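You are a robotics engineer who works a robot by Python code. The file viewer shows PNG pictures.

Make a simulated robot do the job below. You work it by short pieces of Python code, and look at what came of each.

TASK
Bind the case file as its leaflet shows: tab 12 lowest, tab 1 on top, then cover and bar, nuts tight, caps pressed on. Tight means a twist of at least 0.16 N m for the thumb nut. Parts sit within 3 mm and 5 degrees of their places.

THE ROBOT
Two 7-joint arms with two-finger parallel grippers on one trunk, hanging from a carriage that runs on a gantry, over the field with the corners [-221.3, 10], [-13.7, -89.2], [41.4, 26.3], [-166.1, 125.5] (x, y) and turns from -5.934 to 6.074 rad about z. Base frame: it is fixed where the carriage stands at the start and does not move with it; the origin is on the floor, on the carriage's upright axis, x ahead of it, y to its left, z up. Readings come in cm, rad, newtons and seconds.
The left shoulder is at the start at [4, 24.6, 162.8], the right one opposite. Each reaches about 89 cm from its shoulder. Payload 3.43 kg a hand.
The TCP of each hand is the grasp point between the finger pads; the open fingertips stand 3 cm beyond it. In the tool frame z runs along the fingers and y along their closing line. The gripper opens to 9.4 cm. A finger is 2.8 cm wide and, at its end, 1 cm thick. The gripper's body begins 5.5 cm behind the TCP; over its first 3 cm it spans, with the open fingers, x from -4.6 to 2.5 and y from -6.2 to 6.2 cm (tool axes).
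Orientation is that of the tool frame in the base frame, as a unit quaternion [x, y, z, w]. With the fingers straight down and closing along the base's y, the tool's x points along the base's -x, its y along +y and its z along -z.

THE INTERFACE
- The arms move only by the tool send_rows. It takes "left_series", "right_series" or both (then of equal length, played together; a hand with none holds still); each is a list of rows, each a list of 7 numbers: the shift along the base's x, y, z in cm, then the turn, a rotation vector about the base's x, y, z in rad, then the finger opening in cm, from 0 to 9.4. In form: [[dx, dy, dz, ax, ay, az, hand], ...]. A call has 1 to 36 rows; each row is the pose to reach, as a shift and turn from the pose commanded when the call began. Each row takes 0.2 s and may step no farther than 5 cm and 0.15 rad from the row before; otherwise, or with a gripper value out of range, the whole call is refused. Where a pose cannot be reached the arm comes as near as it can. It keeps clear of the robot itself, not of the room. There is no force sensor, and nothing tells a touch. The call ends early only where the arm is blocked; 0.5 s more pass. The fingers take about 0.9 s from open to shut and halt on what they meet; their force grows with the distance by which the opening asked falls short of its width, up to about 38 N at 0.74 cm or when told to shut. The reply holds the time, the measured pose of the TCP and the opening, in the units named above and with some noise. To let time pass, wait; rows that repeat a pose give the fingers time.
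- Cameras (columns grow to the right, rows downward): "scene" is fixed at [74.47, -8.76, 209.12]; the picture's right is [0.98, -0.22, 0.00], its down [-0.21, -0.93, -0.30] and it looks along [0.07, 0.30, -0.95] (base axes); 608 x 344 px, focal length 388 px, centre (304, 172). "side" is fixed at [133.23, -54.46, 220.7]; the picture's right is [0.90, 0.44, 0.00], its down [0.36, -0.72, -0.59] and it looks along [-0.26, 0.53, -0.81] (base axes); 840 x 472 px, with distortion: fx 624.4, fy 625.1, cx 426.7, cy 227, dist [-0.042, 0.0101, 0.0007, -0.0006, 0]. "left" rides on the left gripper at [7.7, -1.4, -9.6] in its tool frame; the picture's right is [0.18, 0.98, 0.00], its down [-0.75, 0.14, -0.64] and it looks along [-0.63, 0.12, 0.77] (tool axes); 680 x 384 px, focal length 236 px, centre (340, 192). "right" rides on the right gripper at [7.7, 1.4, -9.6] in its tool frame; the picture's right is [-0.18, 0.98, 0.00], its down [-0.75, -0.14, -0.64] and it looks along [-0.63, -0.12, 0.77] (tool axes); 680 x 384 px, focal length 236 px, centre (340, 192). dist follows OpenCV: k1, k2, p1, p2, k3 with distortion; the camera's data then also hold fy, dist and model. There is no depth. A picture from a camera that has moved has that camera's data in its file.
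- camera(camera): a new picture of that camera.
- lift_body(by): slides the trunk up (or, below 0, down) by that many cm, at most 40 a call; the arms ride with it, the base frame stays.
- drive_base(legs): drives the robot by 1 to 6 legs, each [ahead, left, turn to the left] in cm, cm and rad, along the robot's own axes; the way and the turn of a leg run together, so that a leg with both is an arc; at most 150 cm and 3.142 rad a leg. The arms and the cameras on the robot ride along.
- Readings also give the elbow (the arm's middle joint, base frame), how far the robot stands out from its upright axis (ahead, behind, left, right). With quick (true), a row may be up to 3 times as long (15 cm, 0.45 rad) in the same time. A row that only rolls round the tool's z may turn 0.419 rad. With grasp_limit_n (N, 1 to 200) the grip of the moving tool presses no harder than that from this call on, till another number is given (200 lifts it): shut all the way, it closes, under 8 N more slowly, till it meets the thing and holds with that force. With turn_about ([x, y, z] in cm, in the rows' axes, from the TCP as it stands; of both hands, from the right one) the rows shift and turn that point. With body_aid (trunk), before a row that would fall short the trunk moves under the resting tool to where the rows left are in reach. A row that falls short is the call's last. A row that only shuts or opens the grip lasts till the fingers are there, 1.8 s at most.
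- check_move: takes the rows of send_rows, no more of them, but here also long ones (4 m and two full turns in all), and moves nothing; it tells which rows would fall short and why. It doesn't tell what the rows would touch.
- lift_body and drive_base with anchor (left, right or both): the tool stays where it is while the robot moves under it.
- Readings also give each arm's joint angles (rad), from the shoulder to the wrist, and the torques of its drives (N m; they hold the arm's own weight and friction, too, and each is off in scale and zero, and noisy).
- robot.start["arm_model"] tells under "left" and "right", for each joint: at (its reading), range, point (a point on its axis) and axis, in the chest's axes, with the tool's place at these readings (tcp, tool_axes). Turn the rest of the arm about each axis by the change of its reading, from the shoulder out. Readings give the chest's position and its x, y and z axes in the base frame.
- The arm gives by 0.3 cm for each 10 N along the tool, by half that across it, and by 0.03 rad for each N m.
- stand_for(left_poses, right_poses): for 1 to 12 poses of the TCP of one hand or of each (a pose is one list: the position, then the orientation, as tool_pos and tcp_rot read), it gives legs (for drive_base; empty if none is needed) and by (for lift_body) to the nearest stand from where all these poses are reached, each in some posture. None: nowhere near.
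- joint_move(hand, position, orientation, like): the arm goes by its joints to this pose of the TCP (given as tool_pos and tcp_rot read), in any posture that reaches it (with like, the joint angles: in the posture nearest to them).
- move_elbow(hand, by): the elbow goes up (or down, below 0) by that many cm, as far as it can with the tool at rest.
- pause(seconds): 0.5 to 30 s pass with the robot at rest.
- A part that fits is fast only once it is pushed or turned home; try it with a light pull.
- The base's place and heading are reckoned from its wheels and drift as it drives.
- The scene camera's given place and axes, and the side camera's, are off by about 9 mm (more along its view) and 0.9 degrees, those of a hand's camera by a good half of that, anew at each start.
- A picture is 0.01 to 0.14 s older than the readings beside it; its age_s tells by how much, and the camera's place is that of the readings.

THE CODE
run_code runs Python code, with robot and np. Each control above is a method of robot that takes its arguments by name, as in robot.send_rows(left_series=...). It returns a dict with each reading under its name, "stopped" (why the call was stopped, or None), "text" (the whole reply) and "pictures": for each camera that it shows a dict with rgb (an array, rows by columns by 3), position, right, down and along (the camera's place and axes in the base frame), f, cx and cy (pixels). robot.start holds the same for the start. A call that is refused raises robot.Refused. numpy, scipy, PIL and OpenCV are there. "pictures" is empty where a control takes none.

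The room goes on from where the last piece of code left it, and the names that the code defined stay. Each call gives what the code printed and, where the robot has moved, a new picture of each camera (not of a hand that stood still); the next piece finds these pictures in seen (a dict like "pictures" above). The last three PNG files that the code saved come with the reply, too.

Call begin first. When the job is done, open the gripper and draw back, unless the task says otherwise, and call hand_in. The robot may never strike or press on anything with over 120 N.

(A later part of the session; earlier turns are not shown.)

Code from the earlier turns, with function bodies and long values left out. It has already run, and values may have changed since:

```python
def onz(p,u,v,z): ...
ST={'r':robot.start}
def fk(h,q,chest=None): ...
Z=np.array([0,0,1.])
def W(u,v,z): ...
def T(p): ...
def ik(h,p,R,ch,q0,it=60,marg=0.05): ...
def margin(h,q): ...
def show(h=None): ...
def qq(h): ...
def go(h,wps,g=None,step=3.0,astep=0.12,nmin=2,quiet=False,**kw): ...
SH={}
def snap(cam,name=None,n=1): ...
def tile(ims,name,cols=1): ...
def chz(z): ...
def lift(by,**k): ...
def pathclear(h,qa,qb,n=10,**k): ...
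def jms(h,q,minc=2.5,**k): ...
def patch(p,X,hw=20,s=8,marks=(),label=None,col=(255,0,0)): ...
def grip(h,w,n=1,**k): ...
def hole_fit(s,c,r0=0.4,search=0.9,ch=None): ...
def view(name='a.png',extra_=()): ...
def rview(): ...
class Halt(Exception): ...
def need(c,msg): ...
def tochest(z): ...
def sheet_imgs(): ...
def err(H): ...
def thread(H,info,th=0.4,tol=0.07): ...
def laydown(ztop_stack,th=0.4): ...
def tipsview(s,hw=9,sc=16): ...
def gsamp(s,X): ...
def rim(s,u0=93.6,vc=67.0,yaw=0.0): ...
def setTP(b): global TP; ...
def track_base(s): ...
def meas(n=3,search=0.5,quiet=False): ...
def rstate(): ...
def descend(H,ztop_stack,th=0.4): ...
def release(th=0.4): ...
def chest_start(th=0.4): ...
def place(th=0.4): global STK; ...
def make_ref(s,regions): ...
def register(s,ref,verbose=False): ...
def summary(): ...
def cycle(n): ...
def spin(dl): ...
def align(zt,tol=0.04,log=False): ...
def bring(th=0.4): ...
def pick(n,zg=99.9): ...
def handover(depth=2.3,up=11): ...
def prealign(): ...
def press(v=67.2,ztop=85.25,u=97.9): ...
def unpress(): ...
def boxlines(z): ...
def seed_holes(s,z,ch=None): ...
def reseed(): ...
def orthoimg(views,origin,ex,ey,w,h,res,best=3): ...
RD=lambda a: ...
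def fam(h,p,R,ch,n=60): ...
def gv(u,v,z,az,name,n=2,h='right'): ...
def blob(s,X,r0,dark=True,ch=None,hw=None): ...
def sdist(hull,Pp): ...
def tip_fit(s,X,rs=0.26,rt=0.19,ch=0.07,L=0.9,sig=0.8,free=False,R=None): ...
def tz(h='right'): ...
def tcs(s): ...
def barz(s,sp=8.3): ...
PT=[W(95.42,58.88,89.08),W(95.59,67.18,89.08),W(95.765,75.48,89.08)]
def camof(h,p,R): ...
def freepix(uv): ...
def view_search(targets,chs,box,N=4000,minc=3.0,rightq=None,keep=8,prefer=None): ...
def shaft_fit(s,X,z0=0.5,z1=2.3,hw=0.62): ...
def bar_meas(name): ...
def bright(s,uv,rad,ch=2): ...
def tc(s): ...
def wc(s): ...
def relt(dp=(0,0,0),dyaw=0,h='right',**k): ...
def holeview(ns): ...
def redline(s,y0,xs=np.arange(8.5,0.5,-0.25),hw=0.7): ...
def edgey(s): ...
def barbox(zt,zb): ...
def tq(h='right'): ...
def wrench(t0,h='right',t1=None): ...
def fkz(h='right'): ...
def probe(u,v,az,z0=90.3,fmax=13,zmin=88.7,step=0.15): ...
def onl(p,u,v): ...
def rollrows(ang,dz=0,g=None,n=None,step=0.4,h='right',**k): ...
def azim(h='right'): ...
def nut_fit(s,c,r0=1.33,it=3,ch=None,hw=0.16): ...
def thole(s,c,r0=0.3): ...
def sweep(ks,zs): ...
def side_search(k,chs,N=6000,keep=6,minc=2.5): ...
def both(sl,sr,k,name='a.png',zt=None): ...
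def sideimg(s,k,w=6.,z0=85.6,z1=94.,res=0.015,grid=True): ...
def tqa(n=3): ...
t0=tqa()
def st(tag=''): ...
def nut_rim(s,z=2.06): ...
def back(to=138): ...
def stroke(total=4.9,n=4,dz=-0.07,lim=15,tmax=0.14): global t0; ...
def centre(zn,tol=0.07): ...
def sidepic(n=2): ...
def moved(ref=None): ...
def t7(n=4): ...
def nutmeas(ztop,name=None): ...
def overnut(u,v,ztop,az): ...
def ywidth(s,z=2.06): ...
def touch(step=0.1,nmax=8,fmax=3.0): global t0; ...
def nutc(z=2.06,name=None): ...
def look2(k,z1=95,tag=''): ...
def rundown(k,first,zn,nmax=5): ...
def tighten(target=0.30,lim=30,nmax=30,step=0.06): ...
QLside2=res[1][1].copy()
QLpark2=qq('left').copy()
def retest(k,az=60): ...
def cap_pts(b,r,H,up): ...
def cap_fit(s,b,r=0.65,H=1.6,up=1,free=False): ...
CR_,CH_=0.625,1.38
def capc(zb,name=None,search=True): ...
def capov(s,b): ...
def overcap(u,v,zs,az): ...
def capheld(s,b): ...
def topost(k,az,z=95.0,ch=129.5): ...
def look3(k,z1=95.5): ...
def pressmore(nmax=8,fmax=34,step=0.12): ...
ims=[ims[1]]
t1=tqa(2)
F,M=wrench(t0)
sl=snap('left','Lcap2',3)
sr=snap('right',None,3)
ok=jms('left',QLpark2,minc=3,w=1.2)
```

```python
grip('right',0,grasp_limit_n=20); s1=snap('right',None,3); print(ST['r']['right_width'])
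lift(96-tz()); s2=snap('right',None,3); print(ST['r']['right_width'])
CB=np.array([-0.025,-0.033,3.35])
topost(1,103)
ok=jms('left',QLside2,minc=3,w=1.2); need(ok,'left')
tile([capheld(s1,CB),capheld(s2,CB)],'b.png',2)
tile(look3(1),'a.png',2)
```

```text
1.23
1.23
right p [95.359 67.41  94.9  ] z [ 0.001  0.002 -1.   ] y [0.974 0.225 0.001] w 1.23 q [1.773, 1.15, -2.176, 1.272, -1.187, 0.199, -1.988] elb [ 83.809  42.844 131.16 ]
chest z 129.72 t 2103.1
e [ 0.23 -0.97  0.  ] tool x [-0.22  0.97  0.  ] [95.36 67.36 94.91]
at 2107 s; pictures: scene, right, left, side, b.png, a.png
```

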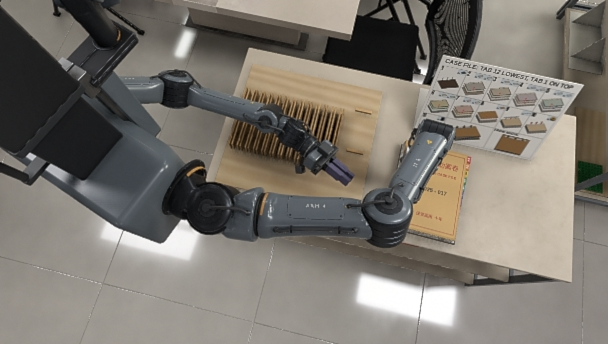

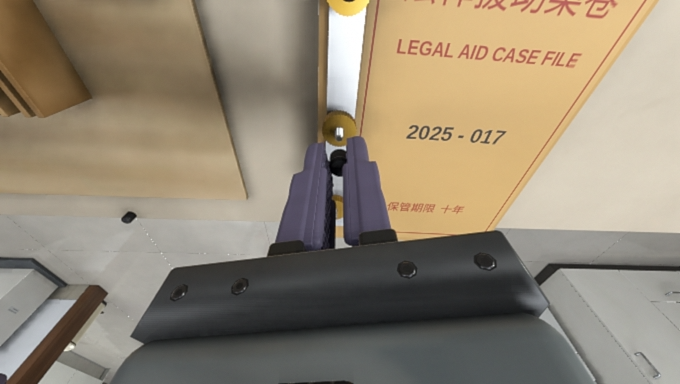

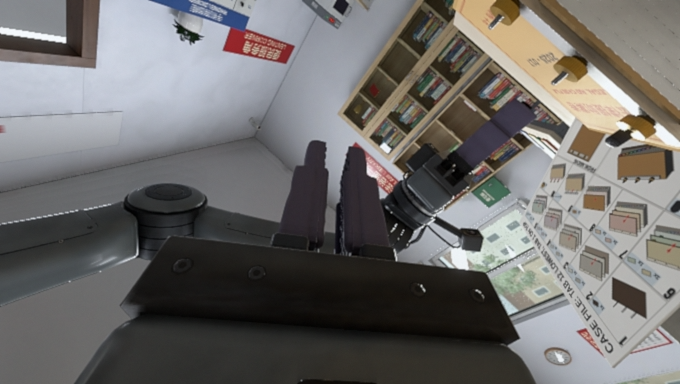

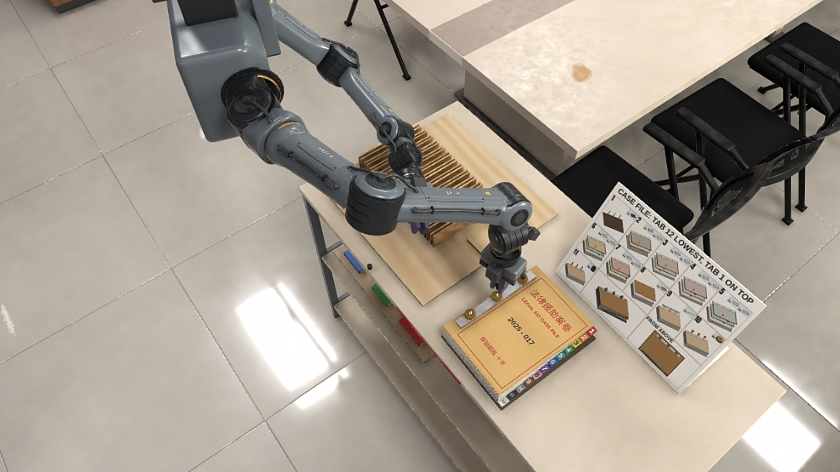

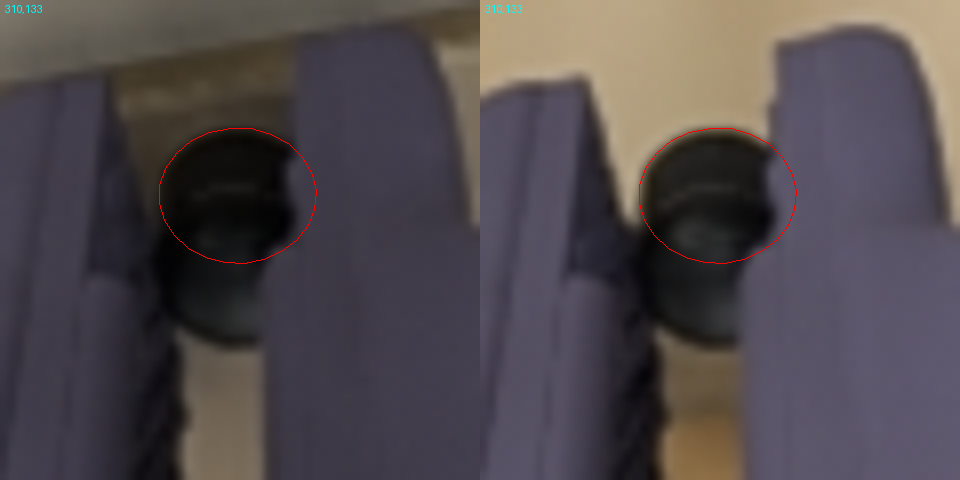

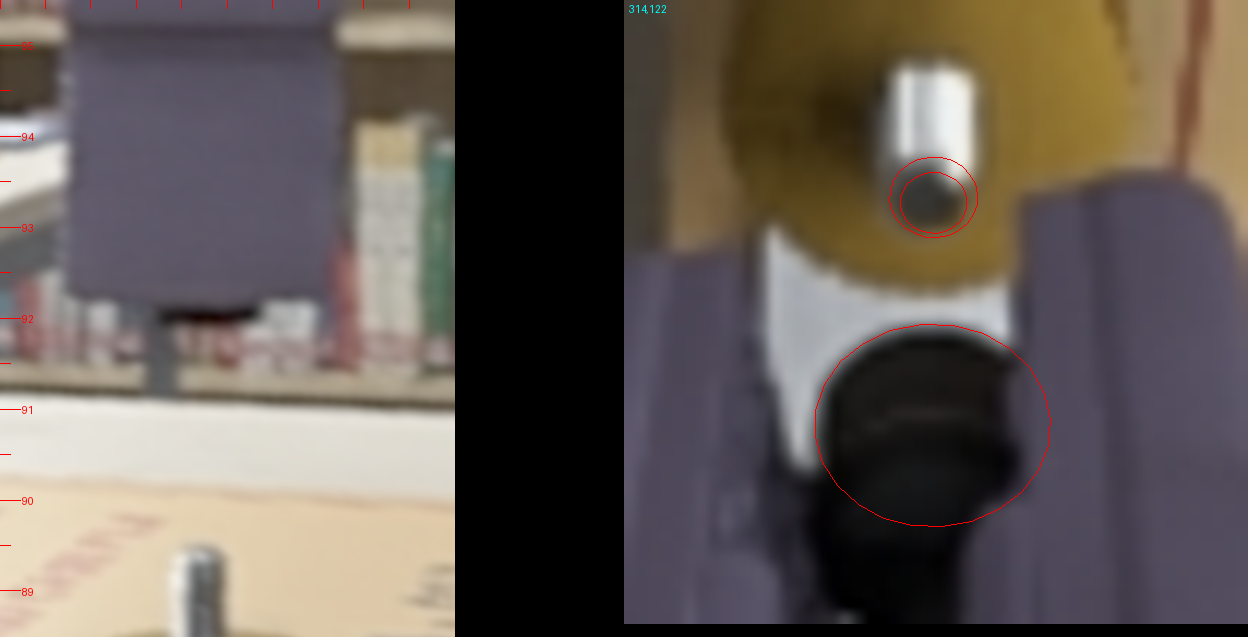

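```python
lift(-2.05); sl=snap('left','Lx',4)
tile([sideimg(sl,1,w=4,z0=87.5,z1=91,res=.005)],'a.png')
```

```text
at 2109 s; pictures: scene, right, left, side, a.png
```

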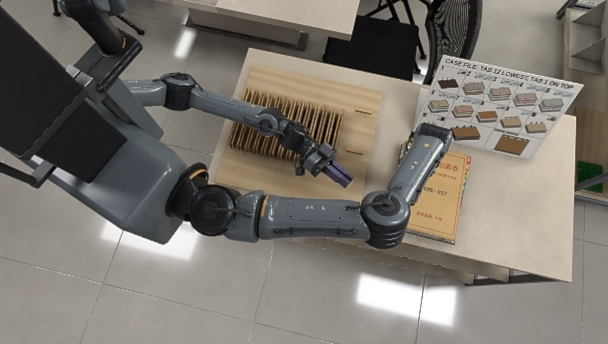

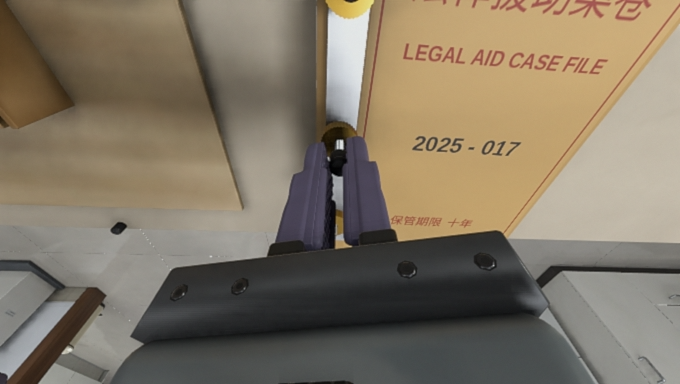

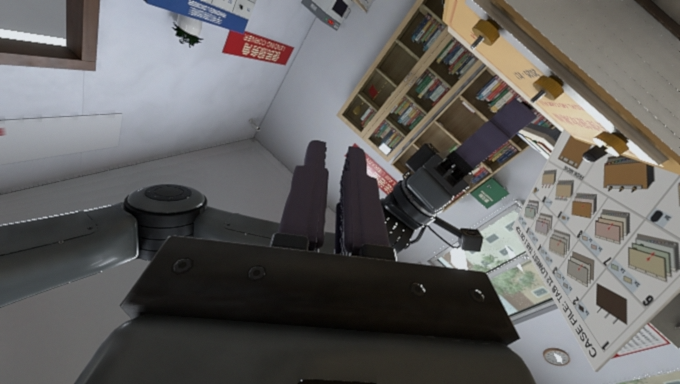

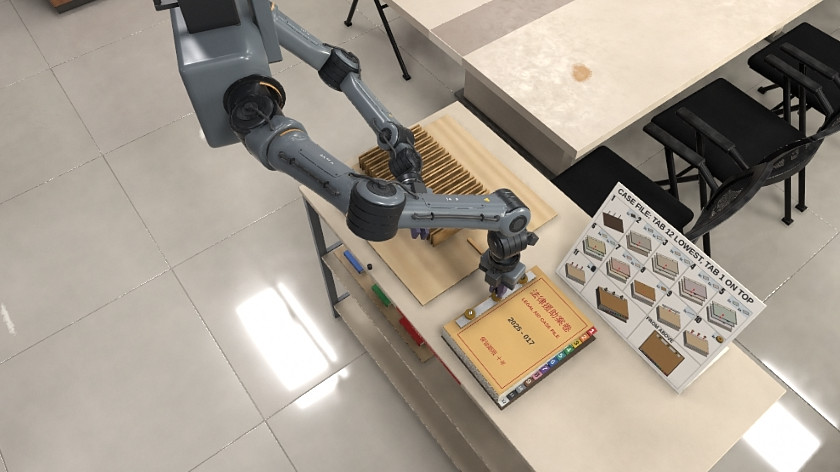

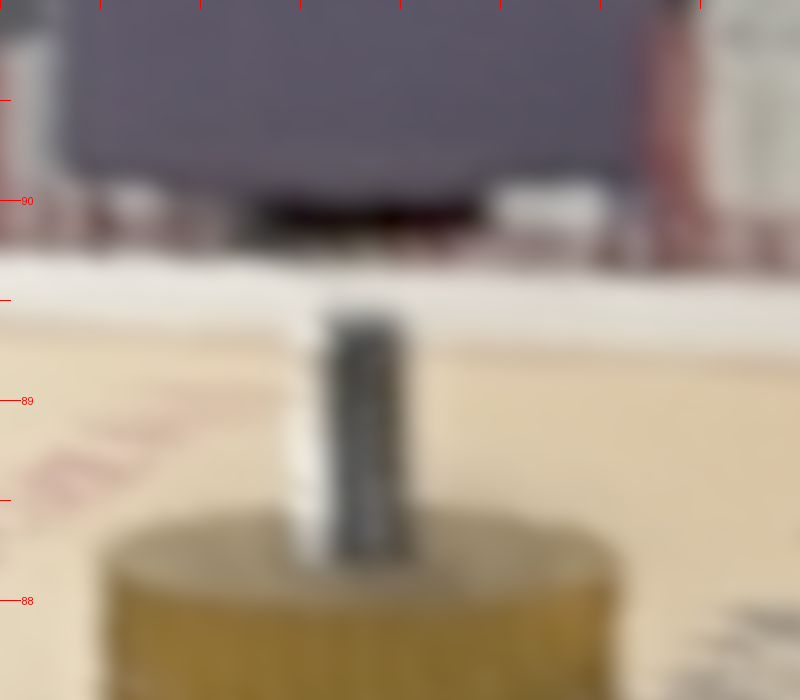

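```python
d,f=touch(step=0.12,nmax=17,fmax=8); print(d,f,ST['r']['right_width'])
sl=snap('left','Lx',3)
tile([sideimg(sl,1,w=4,z0=86.8,z1=90.3,res=.005)],'a.png')
```

```text
0.12 z 92.62 92.74 F [ 0.  -0.3  0.4]
   0.24 z 92.42 92.41 F [-0.6 -0.8  0.8]
   0.36 z 92.4 92.28 F [-0.3 -0.4  0.6]
   0.48 z 92.28 92.19 F [-0.3 -0.7  0.7]
   0.6 z 92.25 92.05 F [-0.4 -0.4  0.6]
   0.72 z 91.98 91.94 F [0.5 0.1 0.3]
   0.84 z 91.89 92.08 F [-1.1 -1.3  0.6]
   0.96 z 91.82 91.87 F [-0.5 -0.6  0.3]
   1.08 z 91.72 91.86 F [-0.2 -0.4  0.6]
   1.2 z 91.61 91.6 F [-0.7 -0.9  1.1]
   1.32 z 91.42 91.48 F [ 1.3  0.8 -0.7]
   1.44 z 91.39 91.42 F [-1.  -1.2  3.3]
   1.56 z 91.38 91.47 F [-2.  -2.2  6.1]
   1.68 z 91.44 91.44 F [-1.3 -1.5  7.5]
   1.8 z 91.45 91.45 F [-0.6 -0.2 10.2]
1.8000000000000007 10.186866521315759 1.23
at 2119 s; pictures: scene, right, left, side, a.png
```

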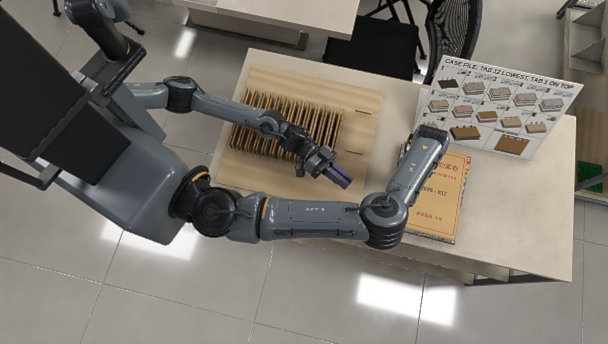

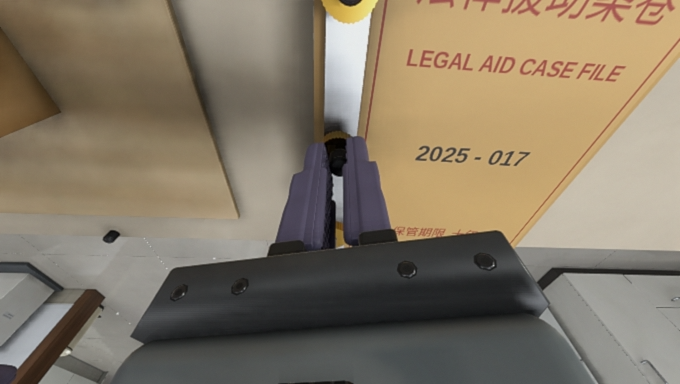

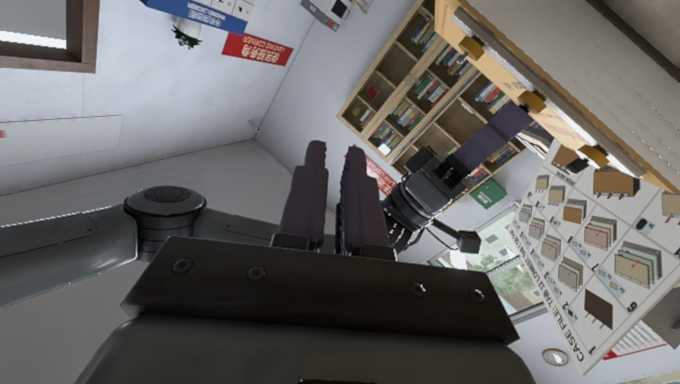

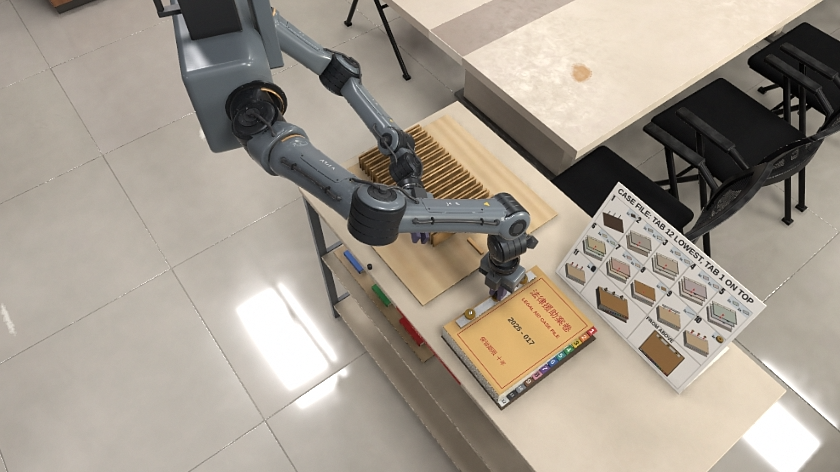

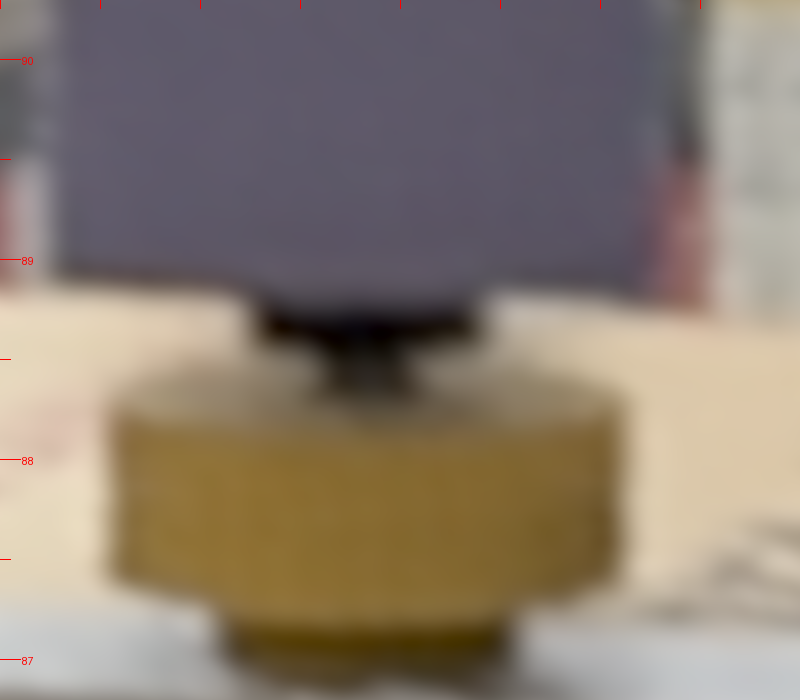

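```python
def seat(k):
    grip('right',0,grasp_limit_n=38); d2=pressmore(nmax=8,fmax=29,step=0.15); ims=[]
    F,M=wrench(t0); lift((F[2]-6)/23)
    for i in range(8):
        t1=tqa(2); F,M=wrench(t0,t1=t1); print('z',round(tz(),2),round(fkz(),2),'F',F.round(1))
        if i==0 or F[2]<-4: ims.append(sideimg(snap('left',None,3),k,w=3.6,z0=86.8,z1=90,res=.008))
        if F[2]<-4: break
        lift(0.1)
    held=F[2]<-4; print('held',held)
    lift(-1.0); F,M=wrench(t0); print('z',round(tz(),2),round(fkz(),2),'F',F.round(1))
    lift(F[2]/23); F,M=wrench(t0); print('z',round(tz(),2),round(fkz(),2),'F',F.round(1))
    grip('right',3.2); lift(4.3)
    sl=snap('left',f'Lcap{k}',3); sr=snap('right',None,3)
    tile(ims,'b.png',2)
    tile([sideimg(sl,k,w=5,z0=86,z1=91,res=.008),patch(sr,PT[k]-0.5*Z,hw=31,s=10)],'a.png',2); print(moved())
seat(1)
```

```text
0.15 z 91.45 91.54 F [-3.2 -3.1 15.8] 1.2
   0.3 z 91.45 91.44 F [-4.3 -4.3 19. ] 1.2
   0.45 z 91.45 91.45 F [-5.8 -5.8 23.6] 1.2
   0.6 z 91.45 91.47 F [-5.6 -5.7 25.9] 1.2
   0.75 z 91.44 91.45 F [-7.  -7.8 32.1] 1.2
z 91.55 91.46 F [-0.7  0.2  4. ]
z 91.55 91.52 F [ 0.5  2.9 -1.5]
z 91.55 91.49 F [ 1.   3.5 -4.1]
held True
z 91.55 91.54 F [-7.2 -5.5 25.5]
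z 91.55 91.65 F [ 2.5  4.4 -7.1]
[[-0.07, 0.06, 0.97], [-0.07, 0.08, 0.97], [-0.08, 0.07, 0.98]]
at 2133 s; pictures: scene, right, left, side, b.png, a.png
```

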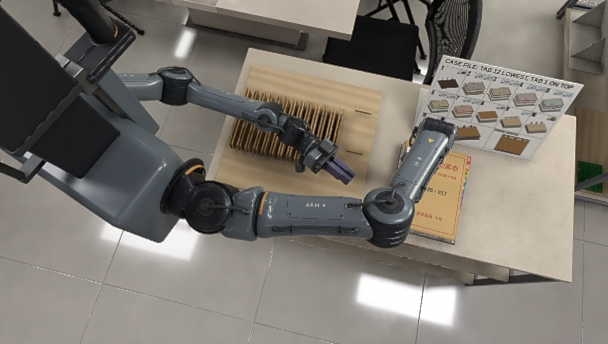

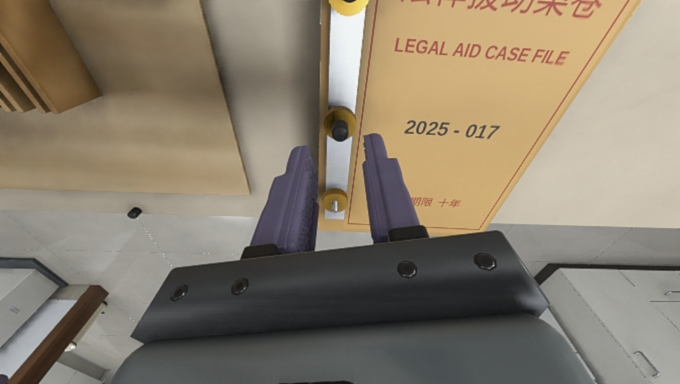

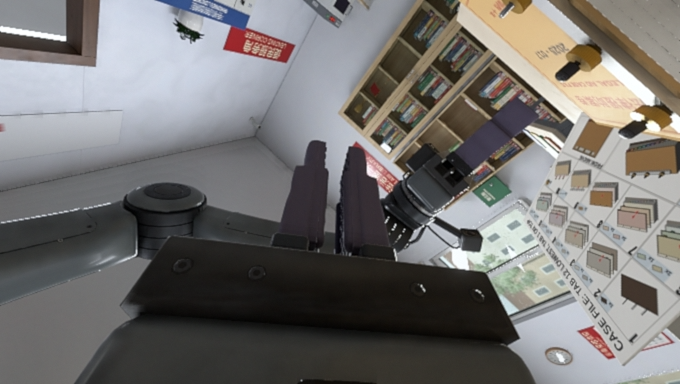

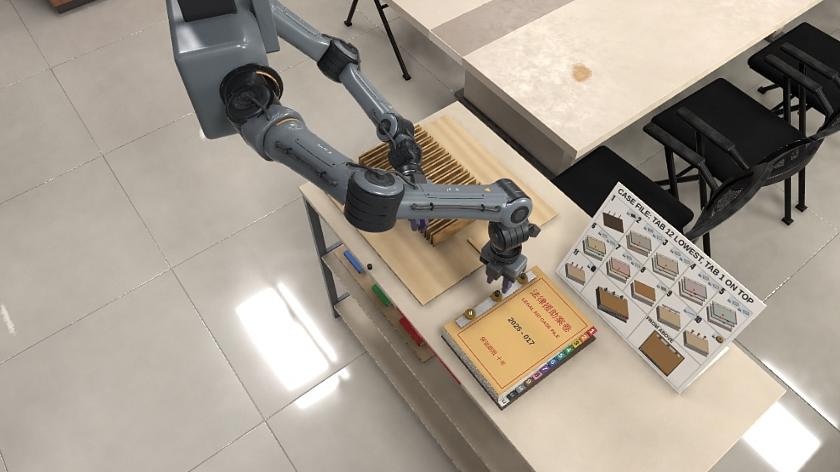

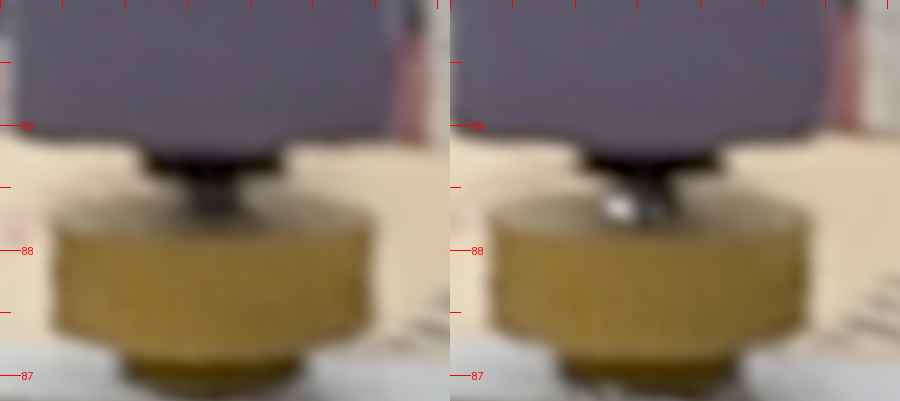

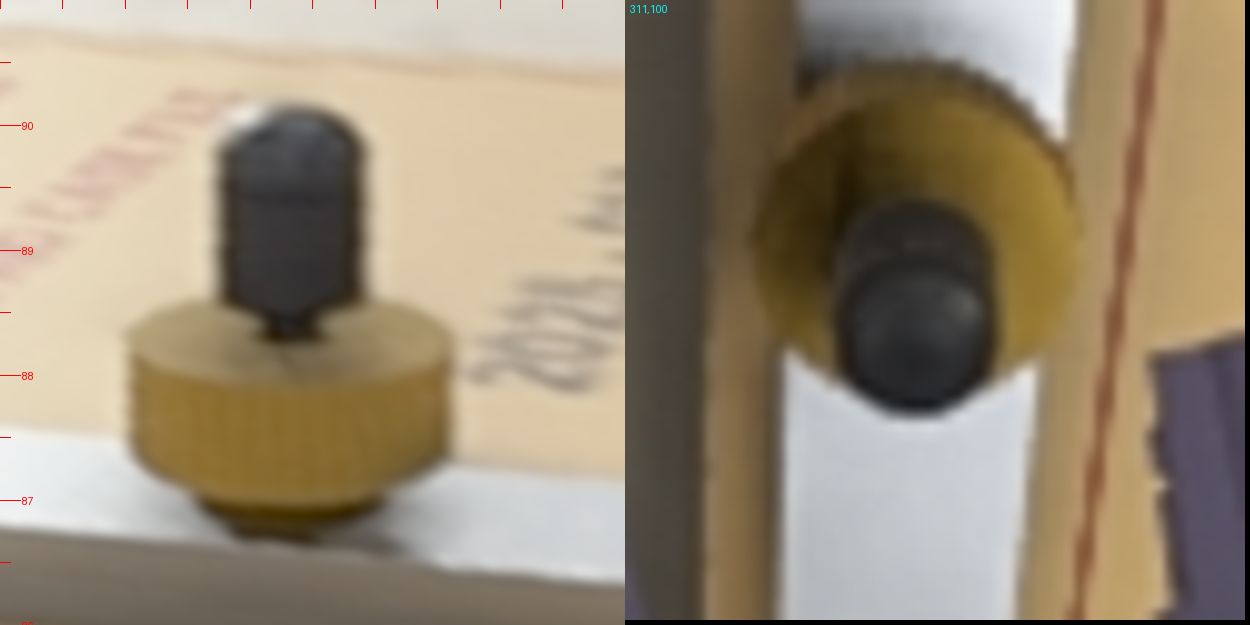

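```python
ok=jms('left',QLpark2,minc=3,w=1.2); need(ok,'left')
for c in (130,136,142,148):
  for z in (83.3,95):
    q,ok=ik('right',W(66,49.6,z),RD(-90),chz(c+z-83.3),[1.3,1.3,-1.9,2.1,-1.0,-0.5,2.0],200); print(c,z,ok,q.round(2),round(margin('right',q),2),T(fk('right',q,chz(c))[2][3]).round(0))
s=snap('right',None,2); b,_,_,e=cap_fit(s,W(65.8,49.6,80.0),CR_,CH_); print(T(b),e)
```

```text
130 83.3 True [ 1.16  1.43 -2.02  2.28 -0.88 -0.57  1.91] 0.23 [ 84.  33. 126.]
130 95 True [ 1.16  1.43 -2.02  2.28 -0.88 -0.57  1.91] 0.23 [ 84.  33. 126.]
136 83.3 True [ 1.04  1.31 -2.07  2.12 -0.68 -0.58  1.81] 0.39 [ 84.  36. 129.]
136 95 True [ 1.04  1.31 -2.07  2.12 -0.68 -0.58  1.81] 0.39 [ 84.  36. 129.]
142 83.3 True [ 0.94  1.17 -2.11  1.94 -0.51 -0.55  1.76] 0.46 [ 83.  39. 132.]
142 95 True [ 0.94  1.17 -2.11  1.94 -0.51 -0.55  1.76] 0.46 [ 83.  39. 132.]
148 83.3 True [ 0.85  1.03 -2.14  1.73 -0.39 -0.5   1.73] 0.43 [ 81.  41. 134.]
148 95 True [ 0.85  1.03 -2.14  1.73 -0.39 -0.5   1.73] 0.43 [ 81.  41. 134.]
[65.751 49.2   80.   ] 8.142116000645379
at 2137 s; pictures: scene, left, side
```

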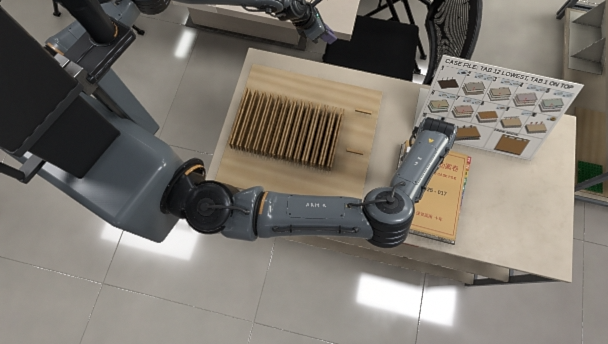

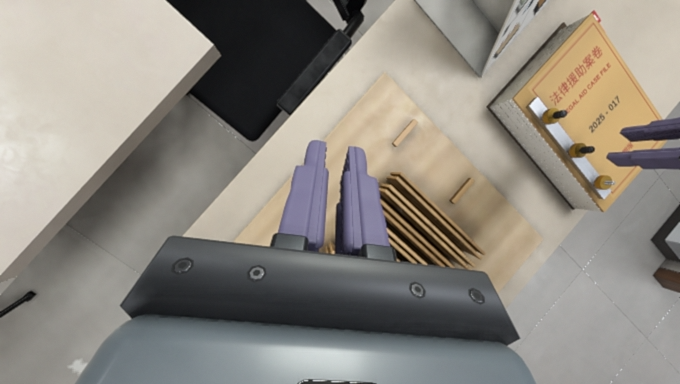

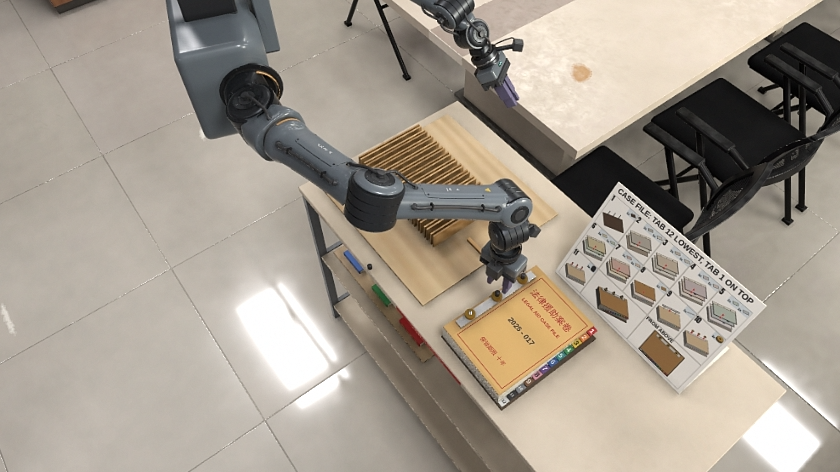

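```python
r=go('right',(W(86,60,97),RD(103)),step=2.5); need(ST['ok'],'m')
rollrows(np.radians(-90-103)); lift(18,anchor='right'); show('right')
r=go('right',(W(66,49.5,94),RD(-90)),step=2.5); need(ST['ok'],'m'); show('right')
overcap(66.0,49.5,80.05,-90); show('right')
```

```text
right p [85.947 59.896 96.9  ] z [ 0.003  0.008 -1.   ] y [-1.    -0.001 -0.003] w 3.18 q [1.262, 1.22, -2.053, 1.508, -0.787, -0.061, 1.532] elb [ 84.03   39.826 143.73 ]
chest z 149.48 t 2144.0
right p [65.967 49.59  94.12 ] z [-0.003 -0.001 -1.   ] y [-1.    -0.003  0.003] w 3.18 q [1.091, 1.237, -2.185, 2.053, -0.599, -0.562, 1.808] elb [ 83.558  37.495 140.94 ]
chest z 149.02 t 2146.5
  cap [0.053 0.094 8.08 ] 10.2 [65.85 49.57 88.14]
  cap [-0.003  0.047  5.17 ] 10.0 [65.8  49.45 85.21]
   0.1 z 83.56 83.54 F [ 0.  -0.7  2.9]
   0.2 z 83.47 83.44 F [ 0.  -0.3  0.2]
   0.3 z 83.47 83.29 F [ 0.1 -0.   0.7]
   0.4 z 83.28 83.25 F [ 0.1 -0.4  2.4]
   0.5 z 83.12 83.12 F [ 0.2 -0.2  1.1]
   0.6 z 83.1 83.02 F [ 0.2 -0.2  0.9]
   0.7 z 83.06 82.95 F [ 0.4 -0.7  4.3]
  cap [-0.025  0.011  3.35 ] 12.3 [65.87 49.47 83.35]
right p [65.871 49.467 83.35 ] z [ 0.003 -0.002 -1.   ] y [-1.     0.004 -0.003] w 3.18 q [0.911, 1.112, -2.131, 1.862, -0.459, -0.543, 1.754] elb [ 82.233  39.6   132.36 ]
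chest z 144.52 t 2158.3
at 2158 s; pictures: scene, right, left, side, a.png
```

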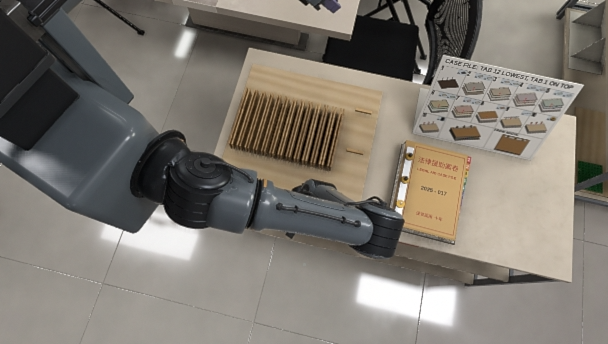

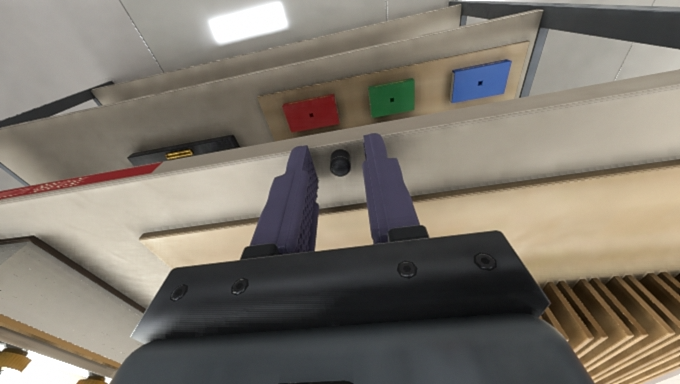

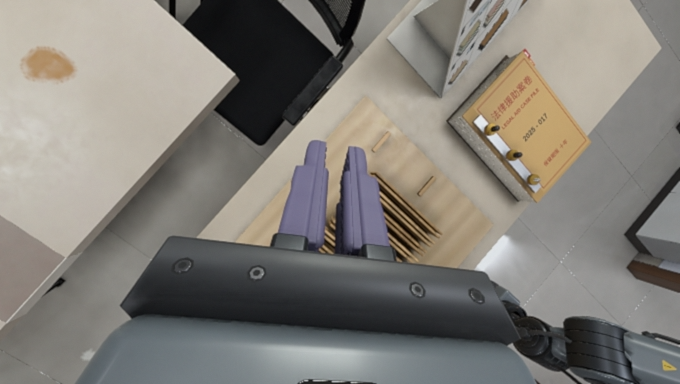

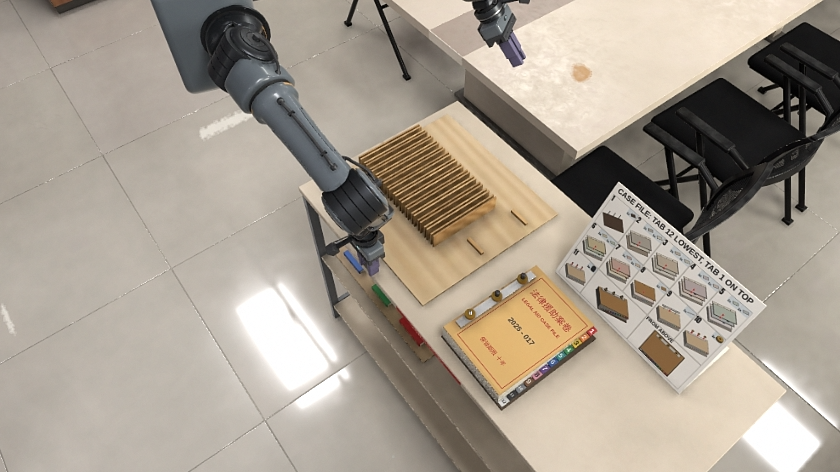

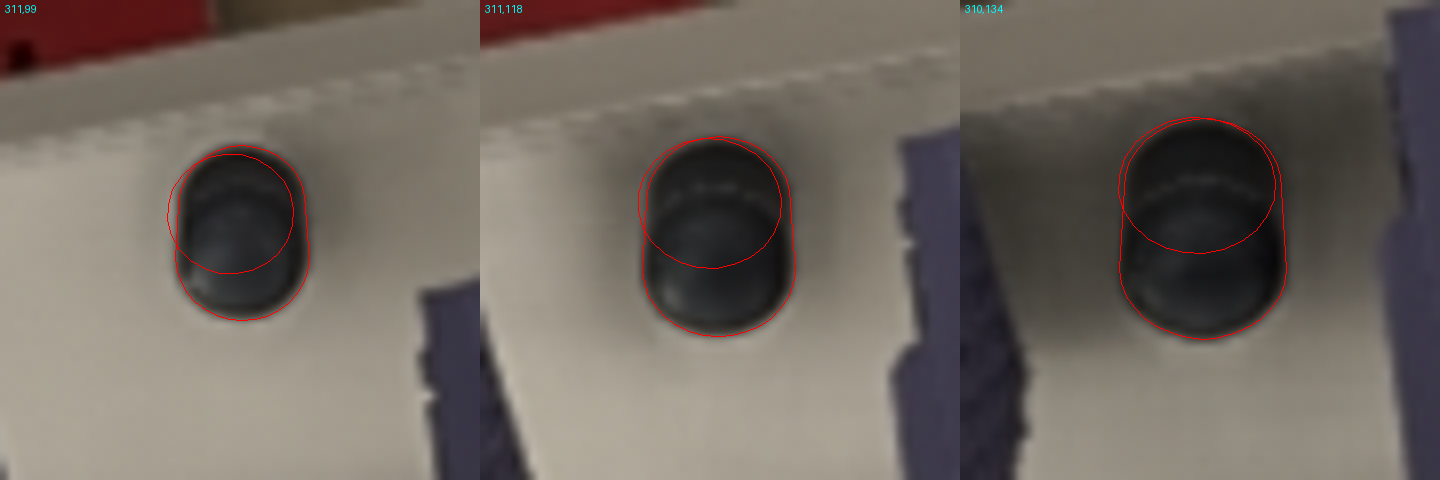

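```python
grip('right',0,grasp_limit_n=20); s1=snap('right',None,3); print(ST['r']['right_width'])
lift(4); s2=snap('right',None,3); print(ST['r']['right_width'])
r=go('right',[(W(68,52,96),RD(-90)),(W(84,57,96),RD(-30))],step=2.5,astep=.14); need(ST['ok'],'m')
lift(132-ST['r']['chest position'][2],anchor='right'); show('right')
CB=np.array([-0.03,-0.033,3.35])
topost(0,88)
print(pathclear('left',qq('left'),QLside2,w=1.2))
ok=jms('left',QLside2,minc=3,w=1.2); need(ok,'left')
tile([capheld(s1,CB),capheld(s2,CB)],'b.png',2)
tile(look3(0),'a.png',2)
```

```text
1.21
1.21
right p [84.026 57.163 95.97 ] z [ 0.004 -0.    -1.   ] y [-0.503 -0.864 -0.002] w 1.21 q [1.614, 1.541, -1.916, 1.923, -1.288, -0.105, 0.569] elb [ 83.249  30.036 131.16 ]
chest z 131.92 t 2168.6
right p [95.49  59.052 94.89 ] z [ 0.002 -0.004 -1.   ] y [ 1.    -0.03   0.002] w 1.21 q [1.588, 1.426, -1.854, 1.457, -1.309, 0.028, -1.831] elb [ 84.026  34.074 128.91 ]
chest z 129.59 t 2172.4
(4.6, 'rack')
e [-0.02 -1.    0.  ] tool x [ 0.03  1.   -0.  ] [95.48 59.05 94.89]
at 2176 s; pictures: scene, right, left, side, b.png, a.png
```

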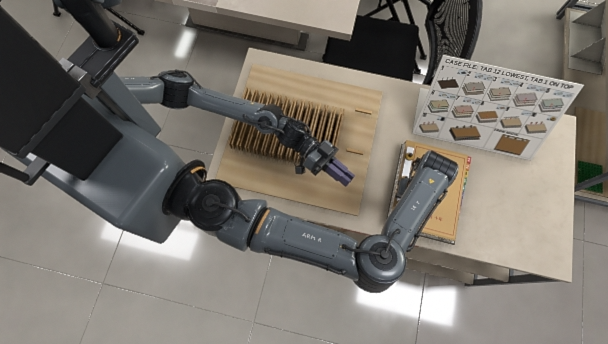

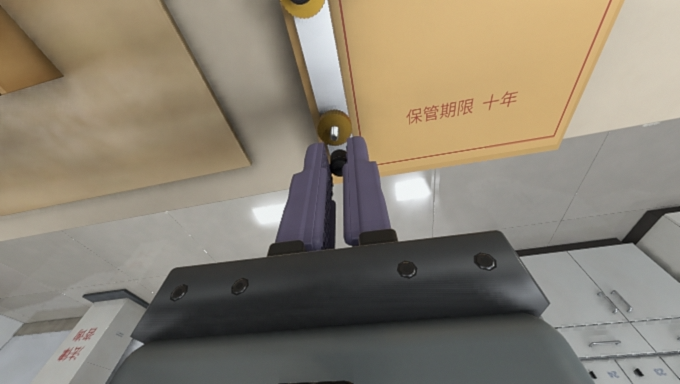

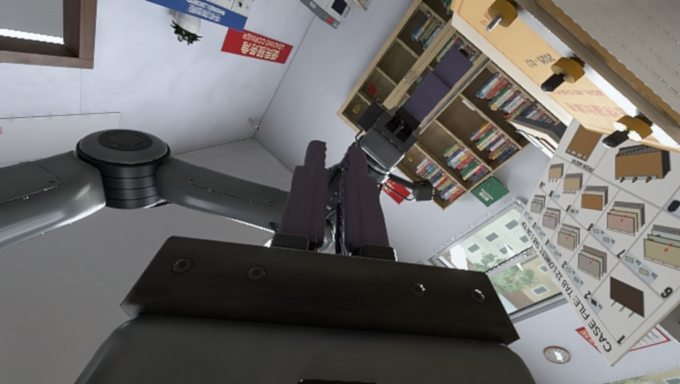

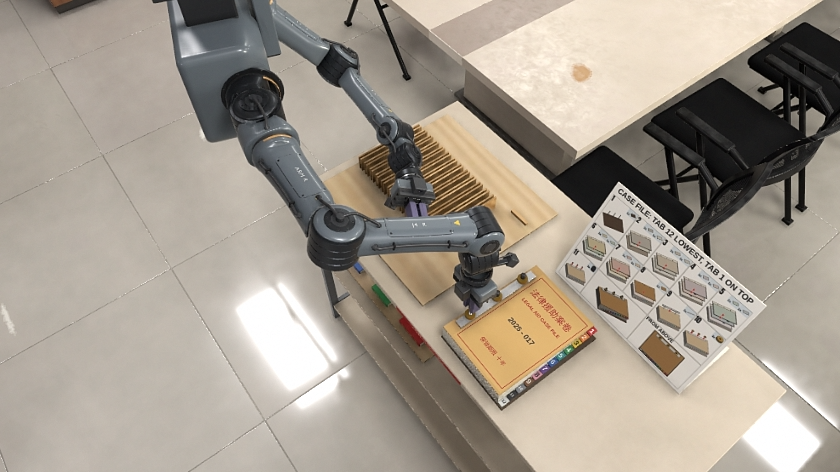

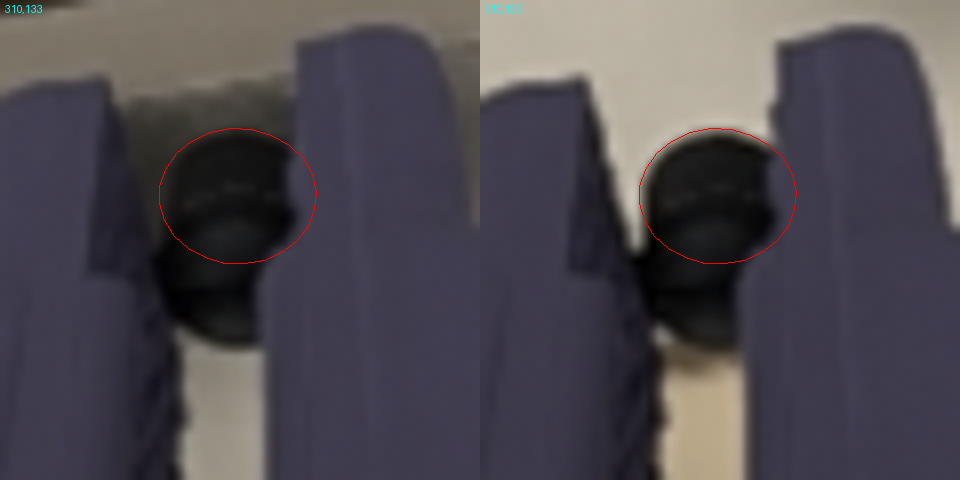

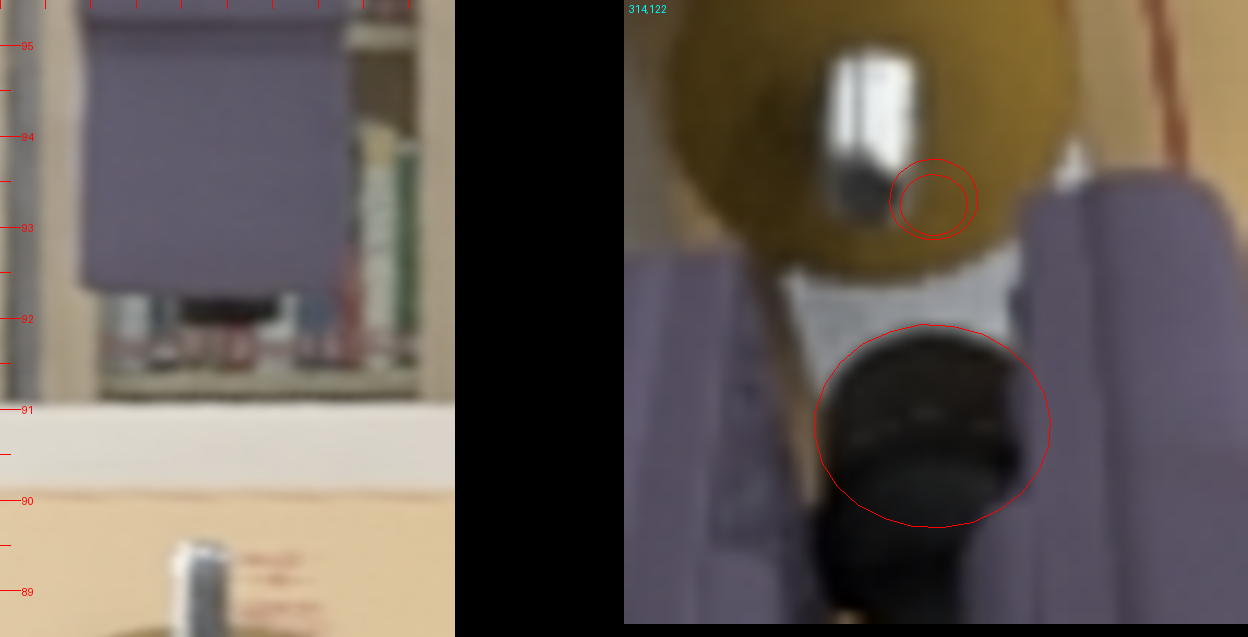

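```python
X=onz(tc(SH['Nx']),314+(868-624)/12,122+188/12,tz()-89.0); print(X[:2]-CB[:2])
relt((0.22,-0.36,0),n=2)
tile(look3(0),'a.png',2)
```

```text
[ 0.185 -0.364]
e [-0.03 -1.    0.  ] tool x [ 0.03  1.   -0.  ] [95.15 59.28 94.81]
at 2178 s; pictures: scene, right, side, a.png
```

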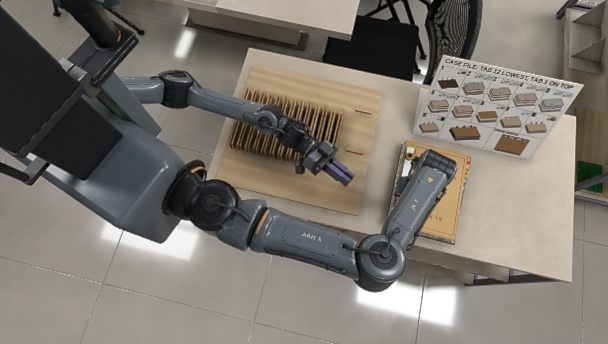

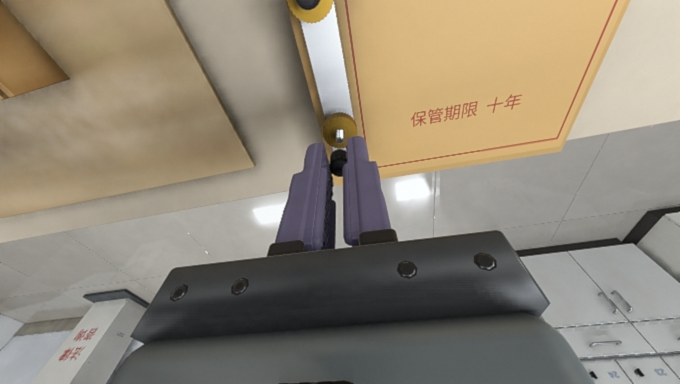

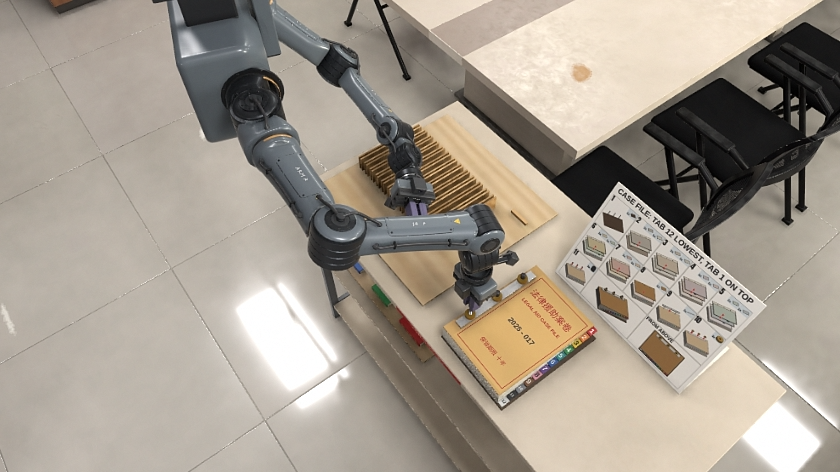

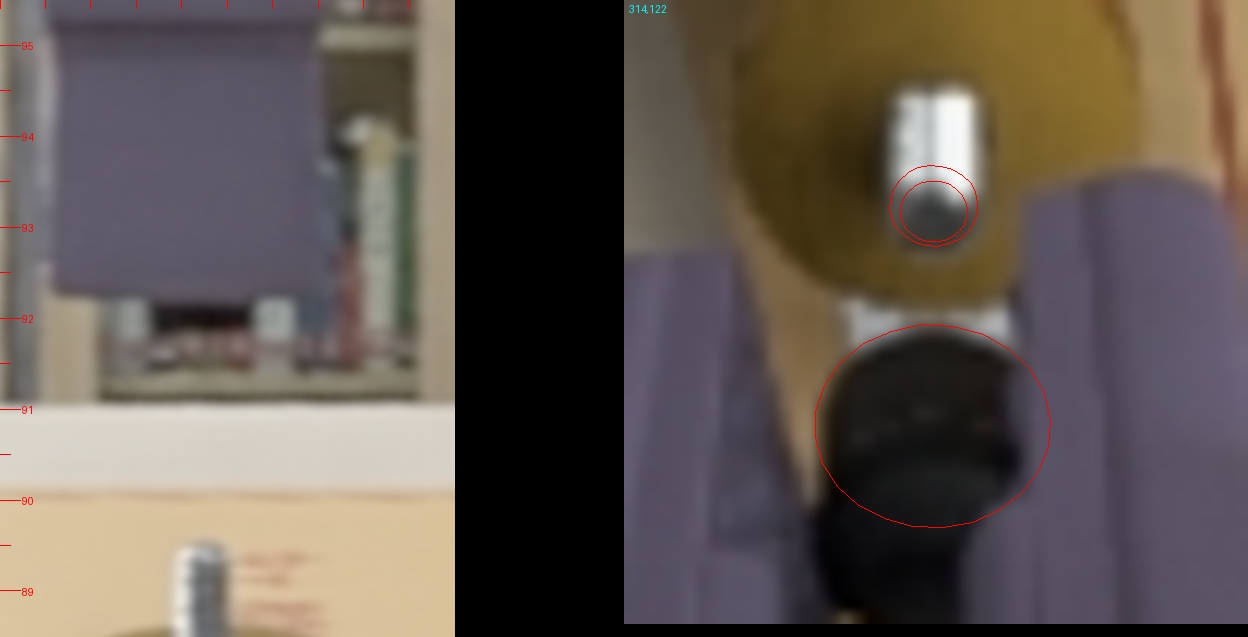

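```python
lift(-1.95); a=sideimg(snap('left','Lx',3),0,w=4,z0=86.8,z1=90.8,res=.007)
d,f=touch(step=0.12,nmax=17,fmax=8); print(d,f,ST['r']['right_width'])
sl=snap('left','Lx',3)
tile([a,sideimg(sl,0,w=4,z0=86.8,z1=90.8,res=.007)],'a.png',2)
```

```text
0.12 z 92.79 92.87 F [-0.1 -0.3  0.6]
   0.24 z 92.72 92.68 F [-0.8  0.2  0.8]
   0.36 z 92.6 92.64 F [-1.  -0.9  0.9]
   0.48 z 92.47 92.46 F [-0.4 -0.5  0.6]
   0.6 z 92.37 92.36 F [-0.9 -0.7  1. ]
   0.72 z 92.22 92.26 F [-1.1 -1.1  1.3]
   0.84 z 92.05 92.12 F [ 0.1  0.  -0.3]
   0.96 z 92.06 92.02 F [ 0.3  0.3 -0.2]
   1.08 z 91.71 91.87 F [1.  1.1 0.5]
   1.2 z 91.67 91.72 F [-0.5 -0.3  0.7]
   1.32 z 91.68 91.75 F [-1.5 -1.4  0.9]
   1.44 z 91.44 91.59 F [-0.5 -1.2  2.1]
   1.56 z 91.42 91.54 F [-1.2 -1.4  5.5]
   1.68 z 91.44 91.47 F [-1.1 -1.1  9.1]
1.6800000000000006 9.088020694269403 1.21
at 2189 s; pictures: scene, right, left, side, a.png
```

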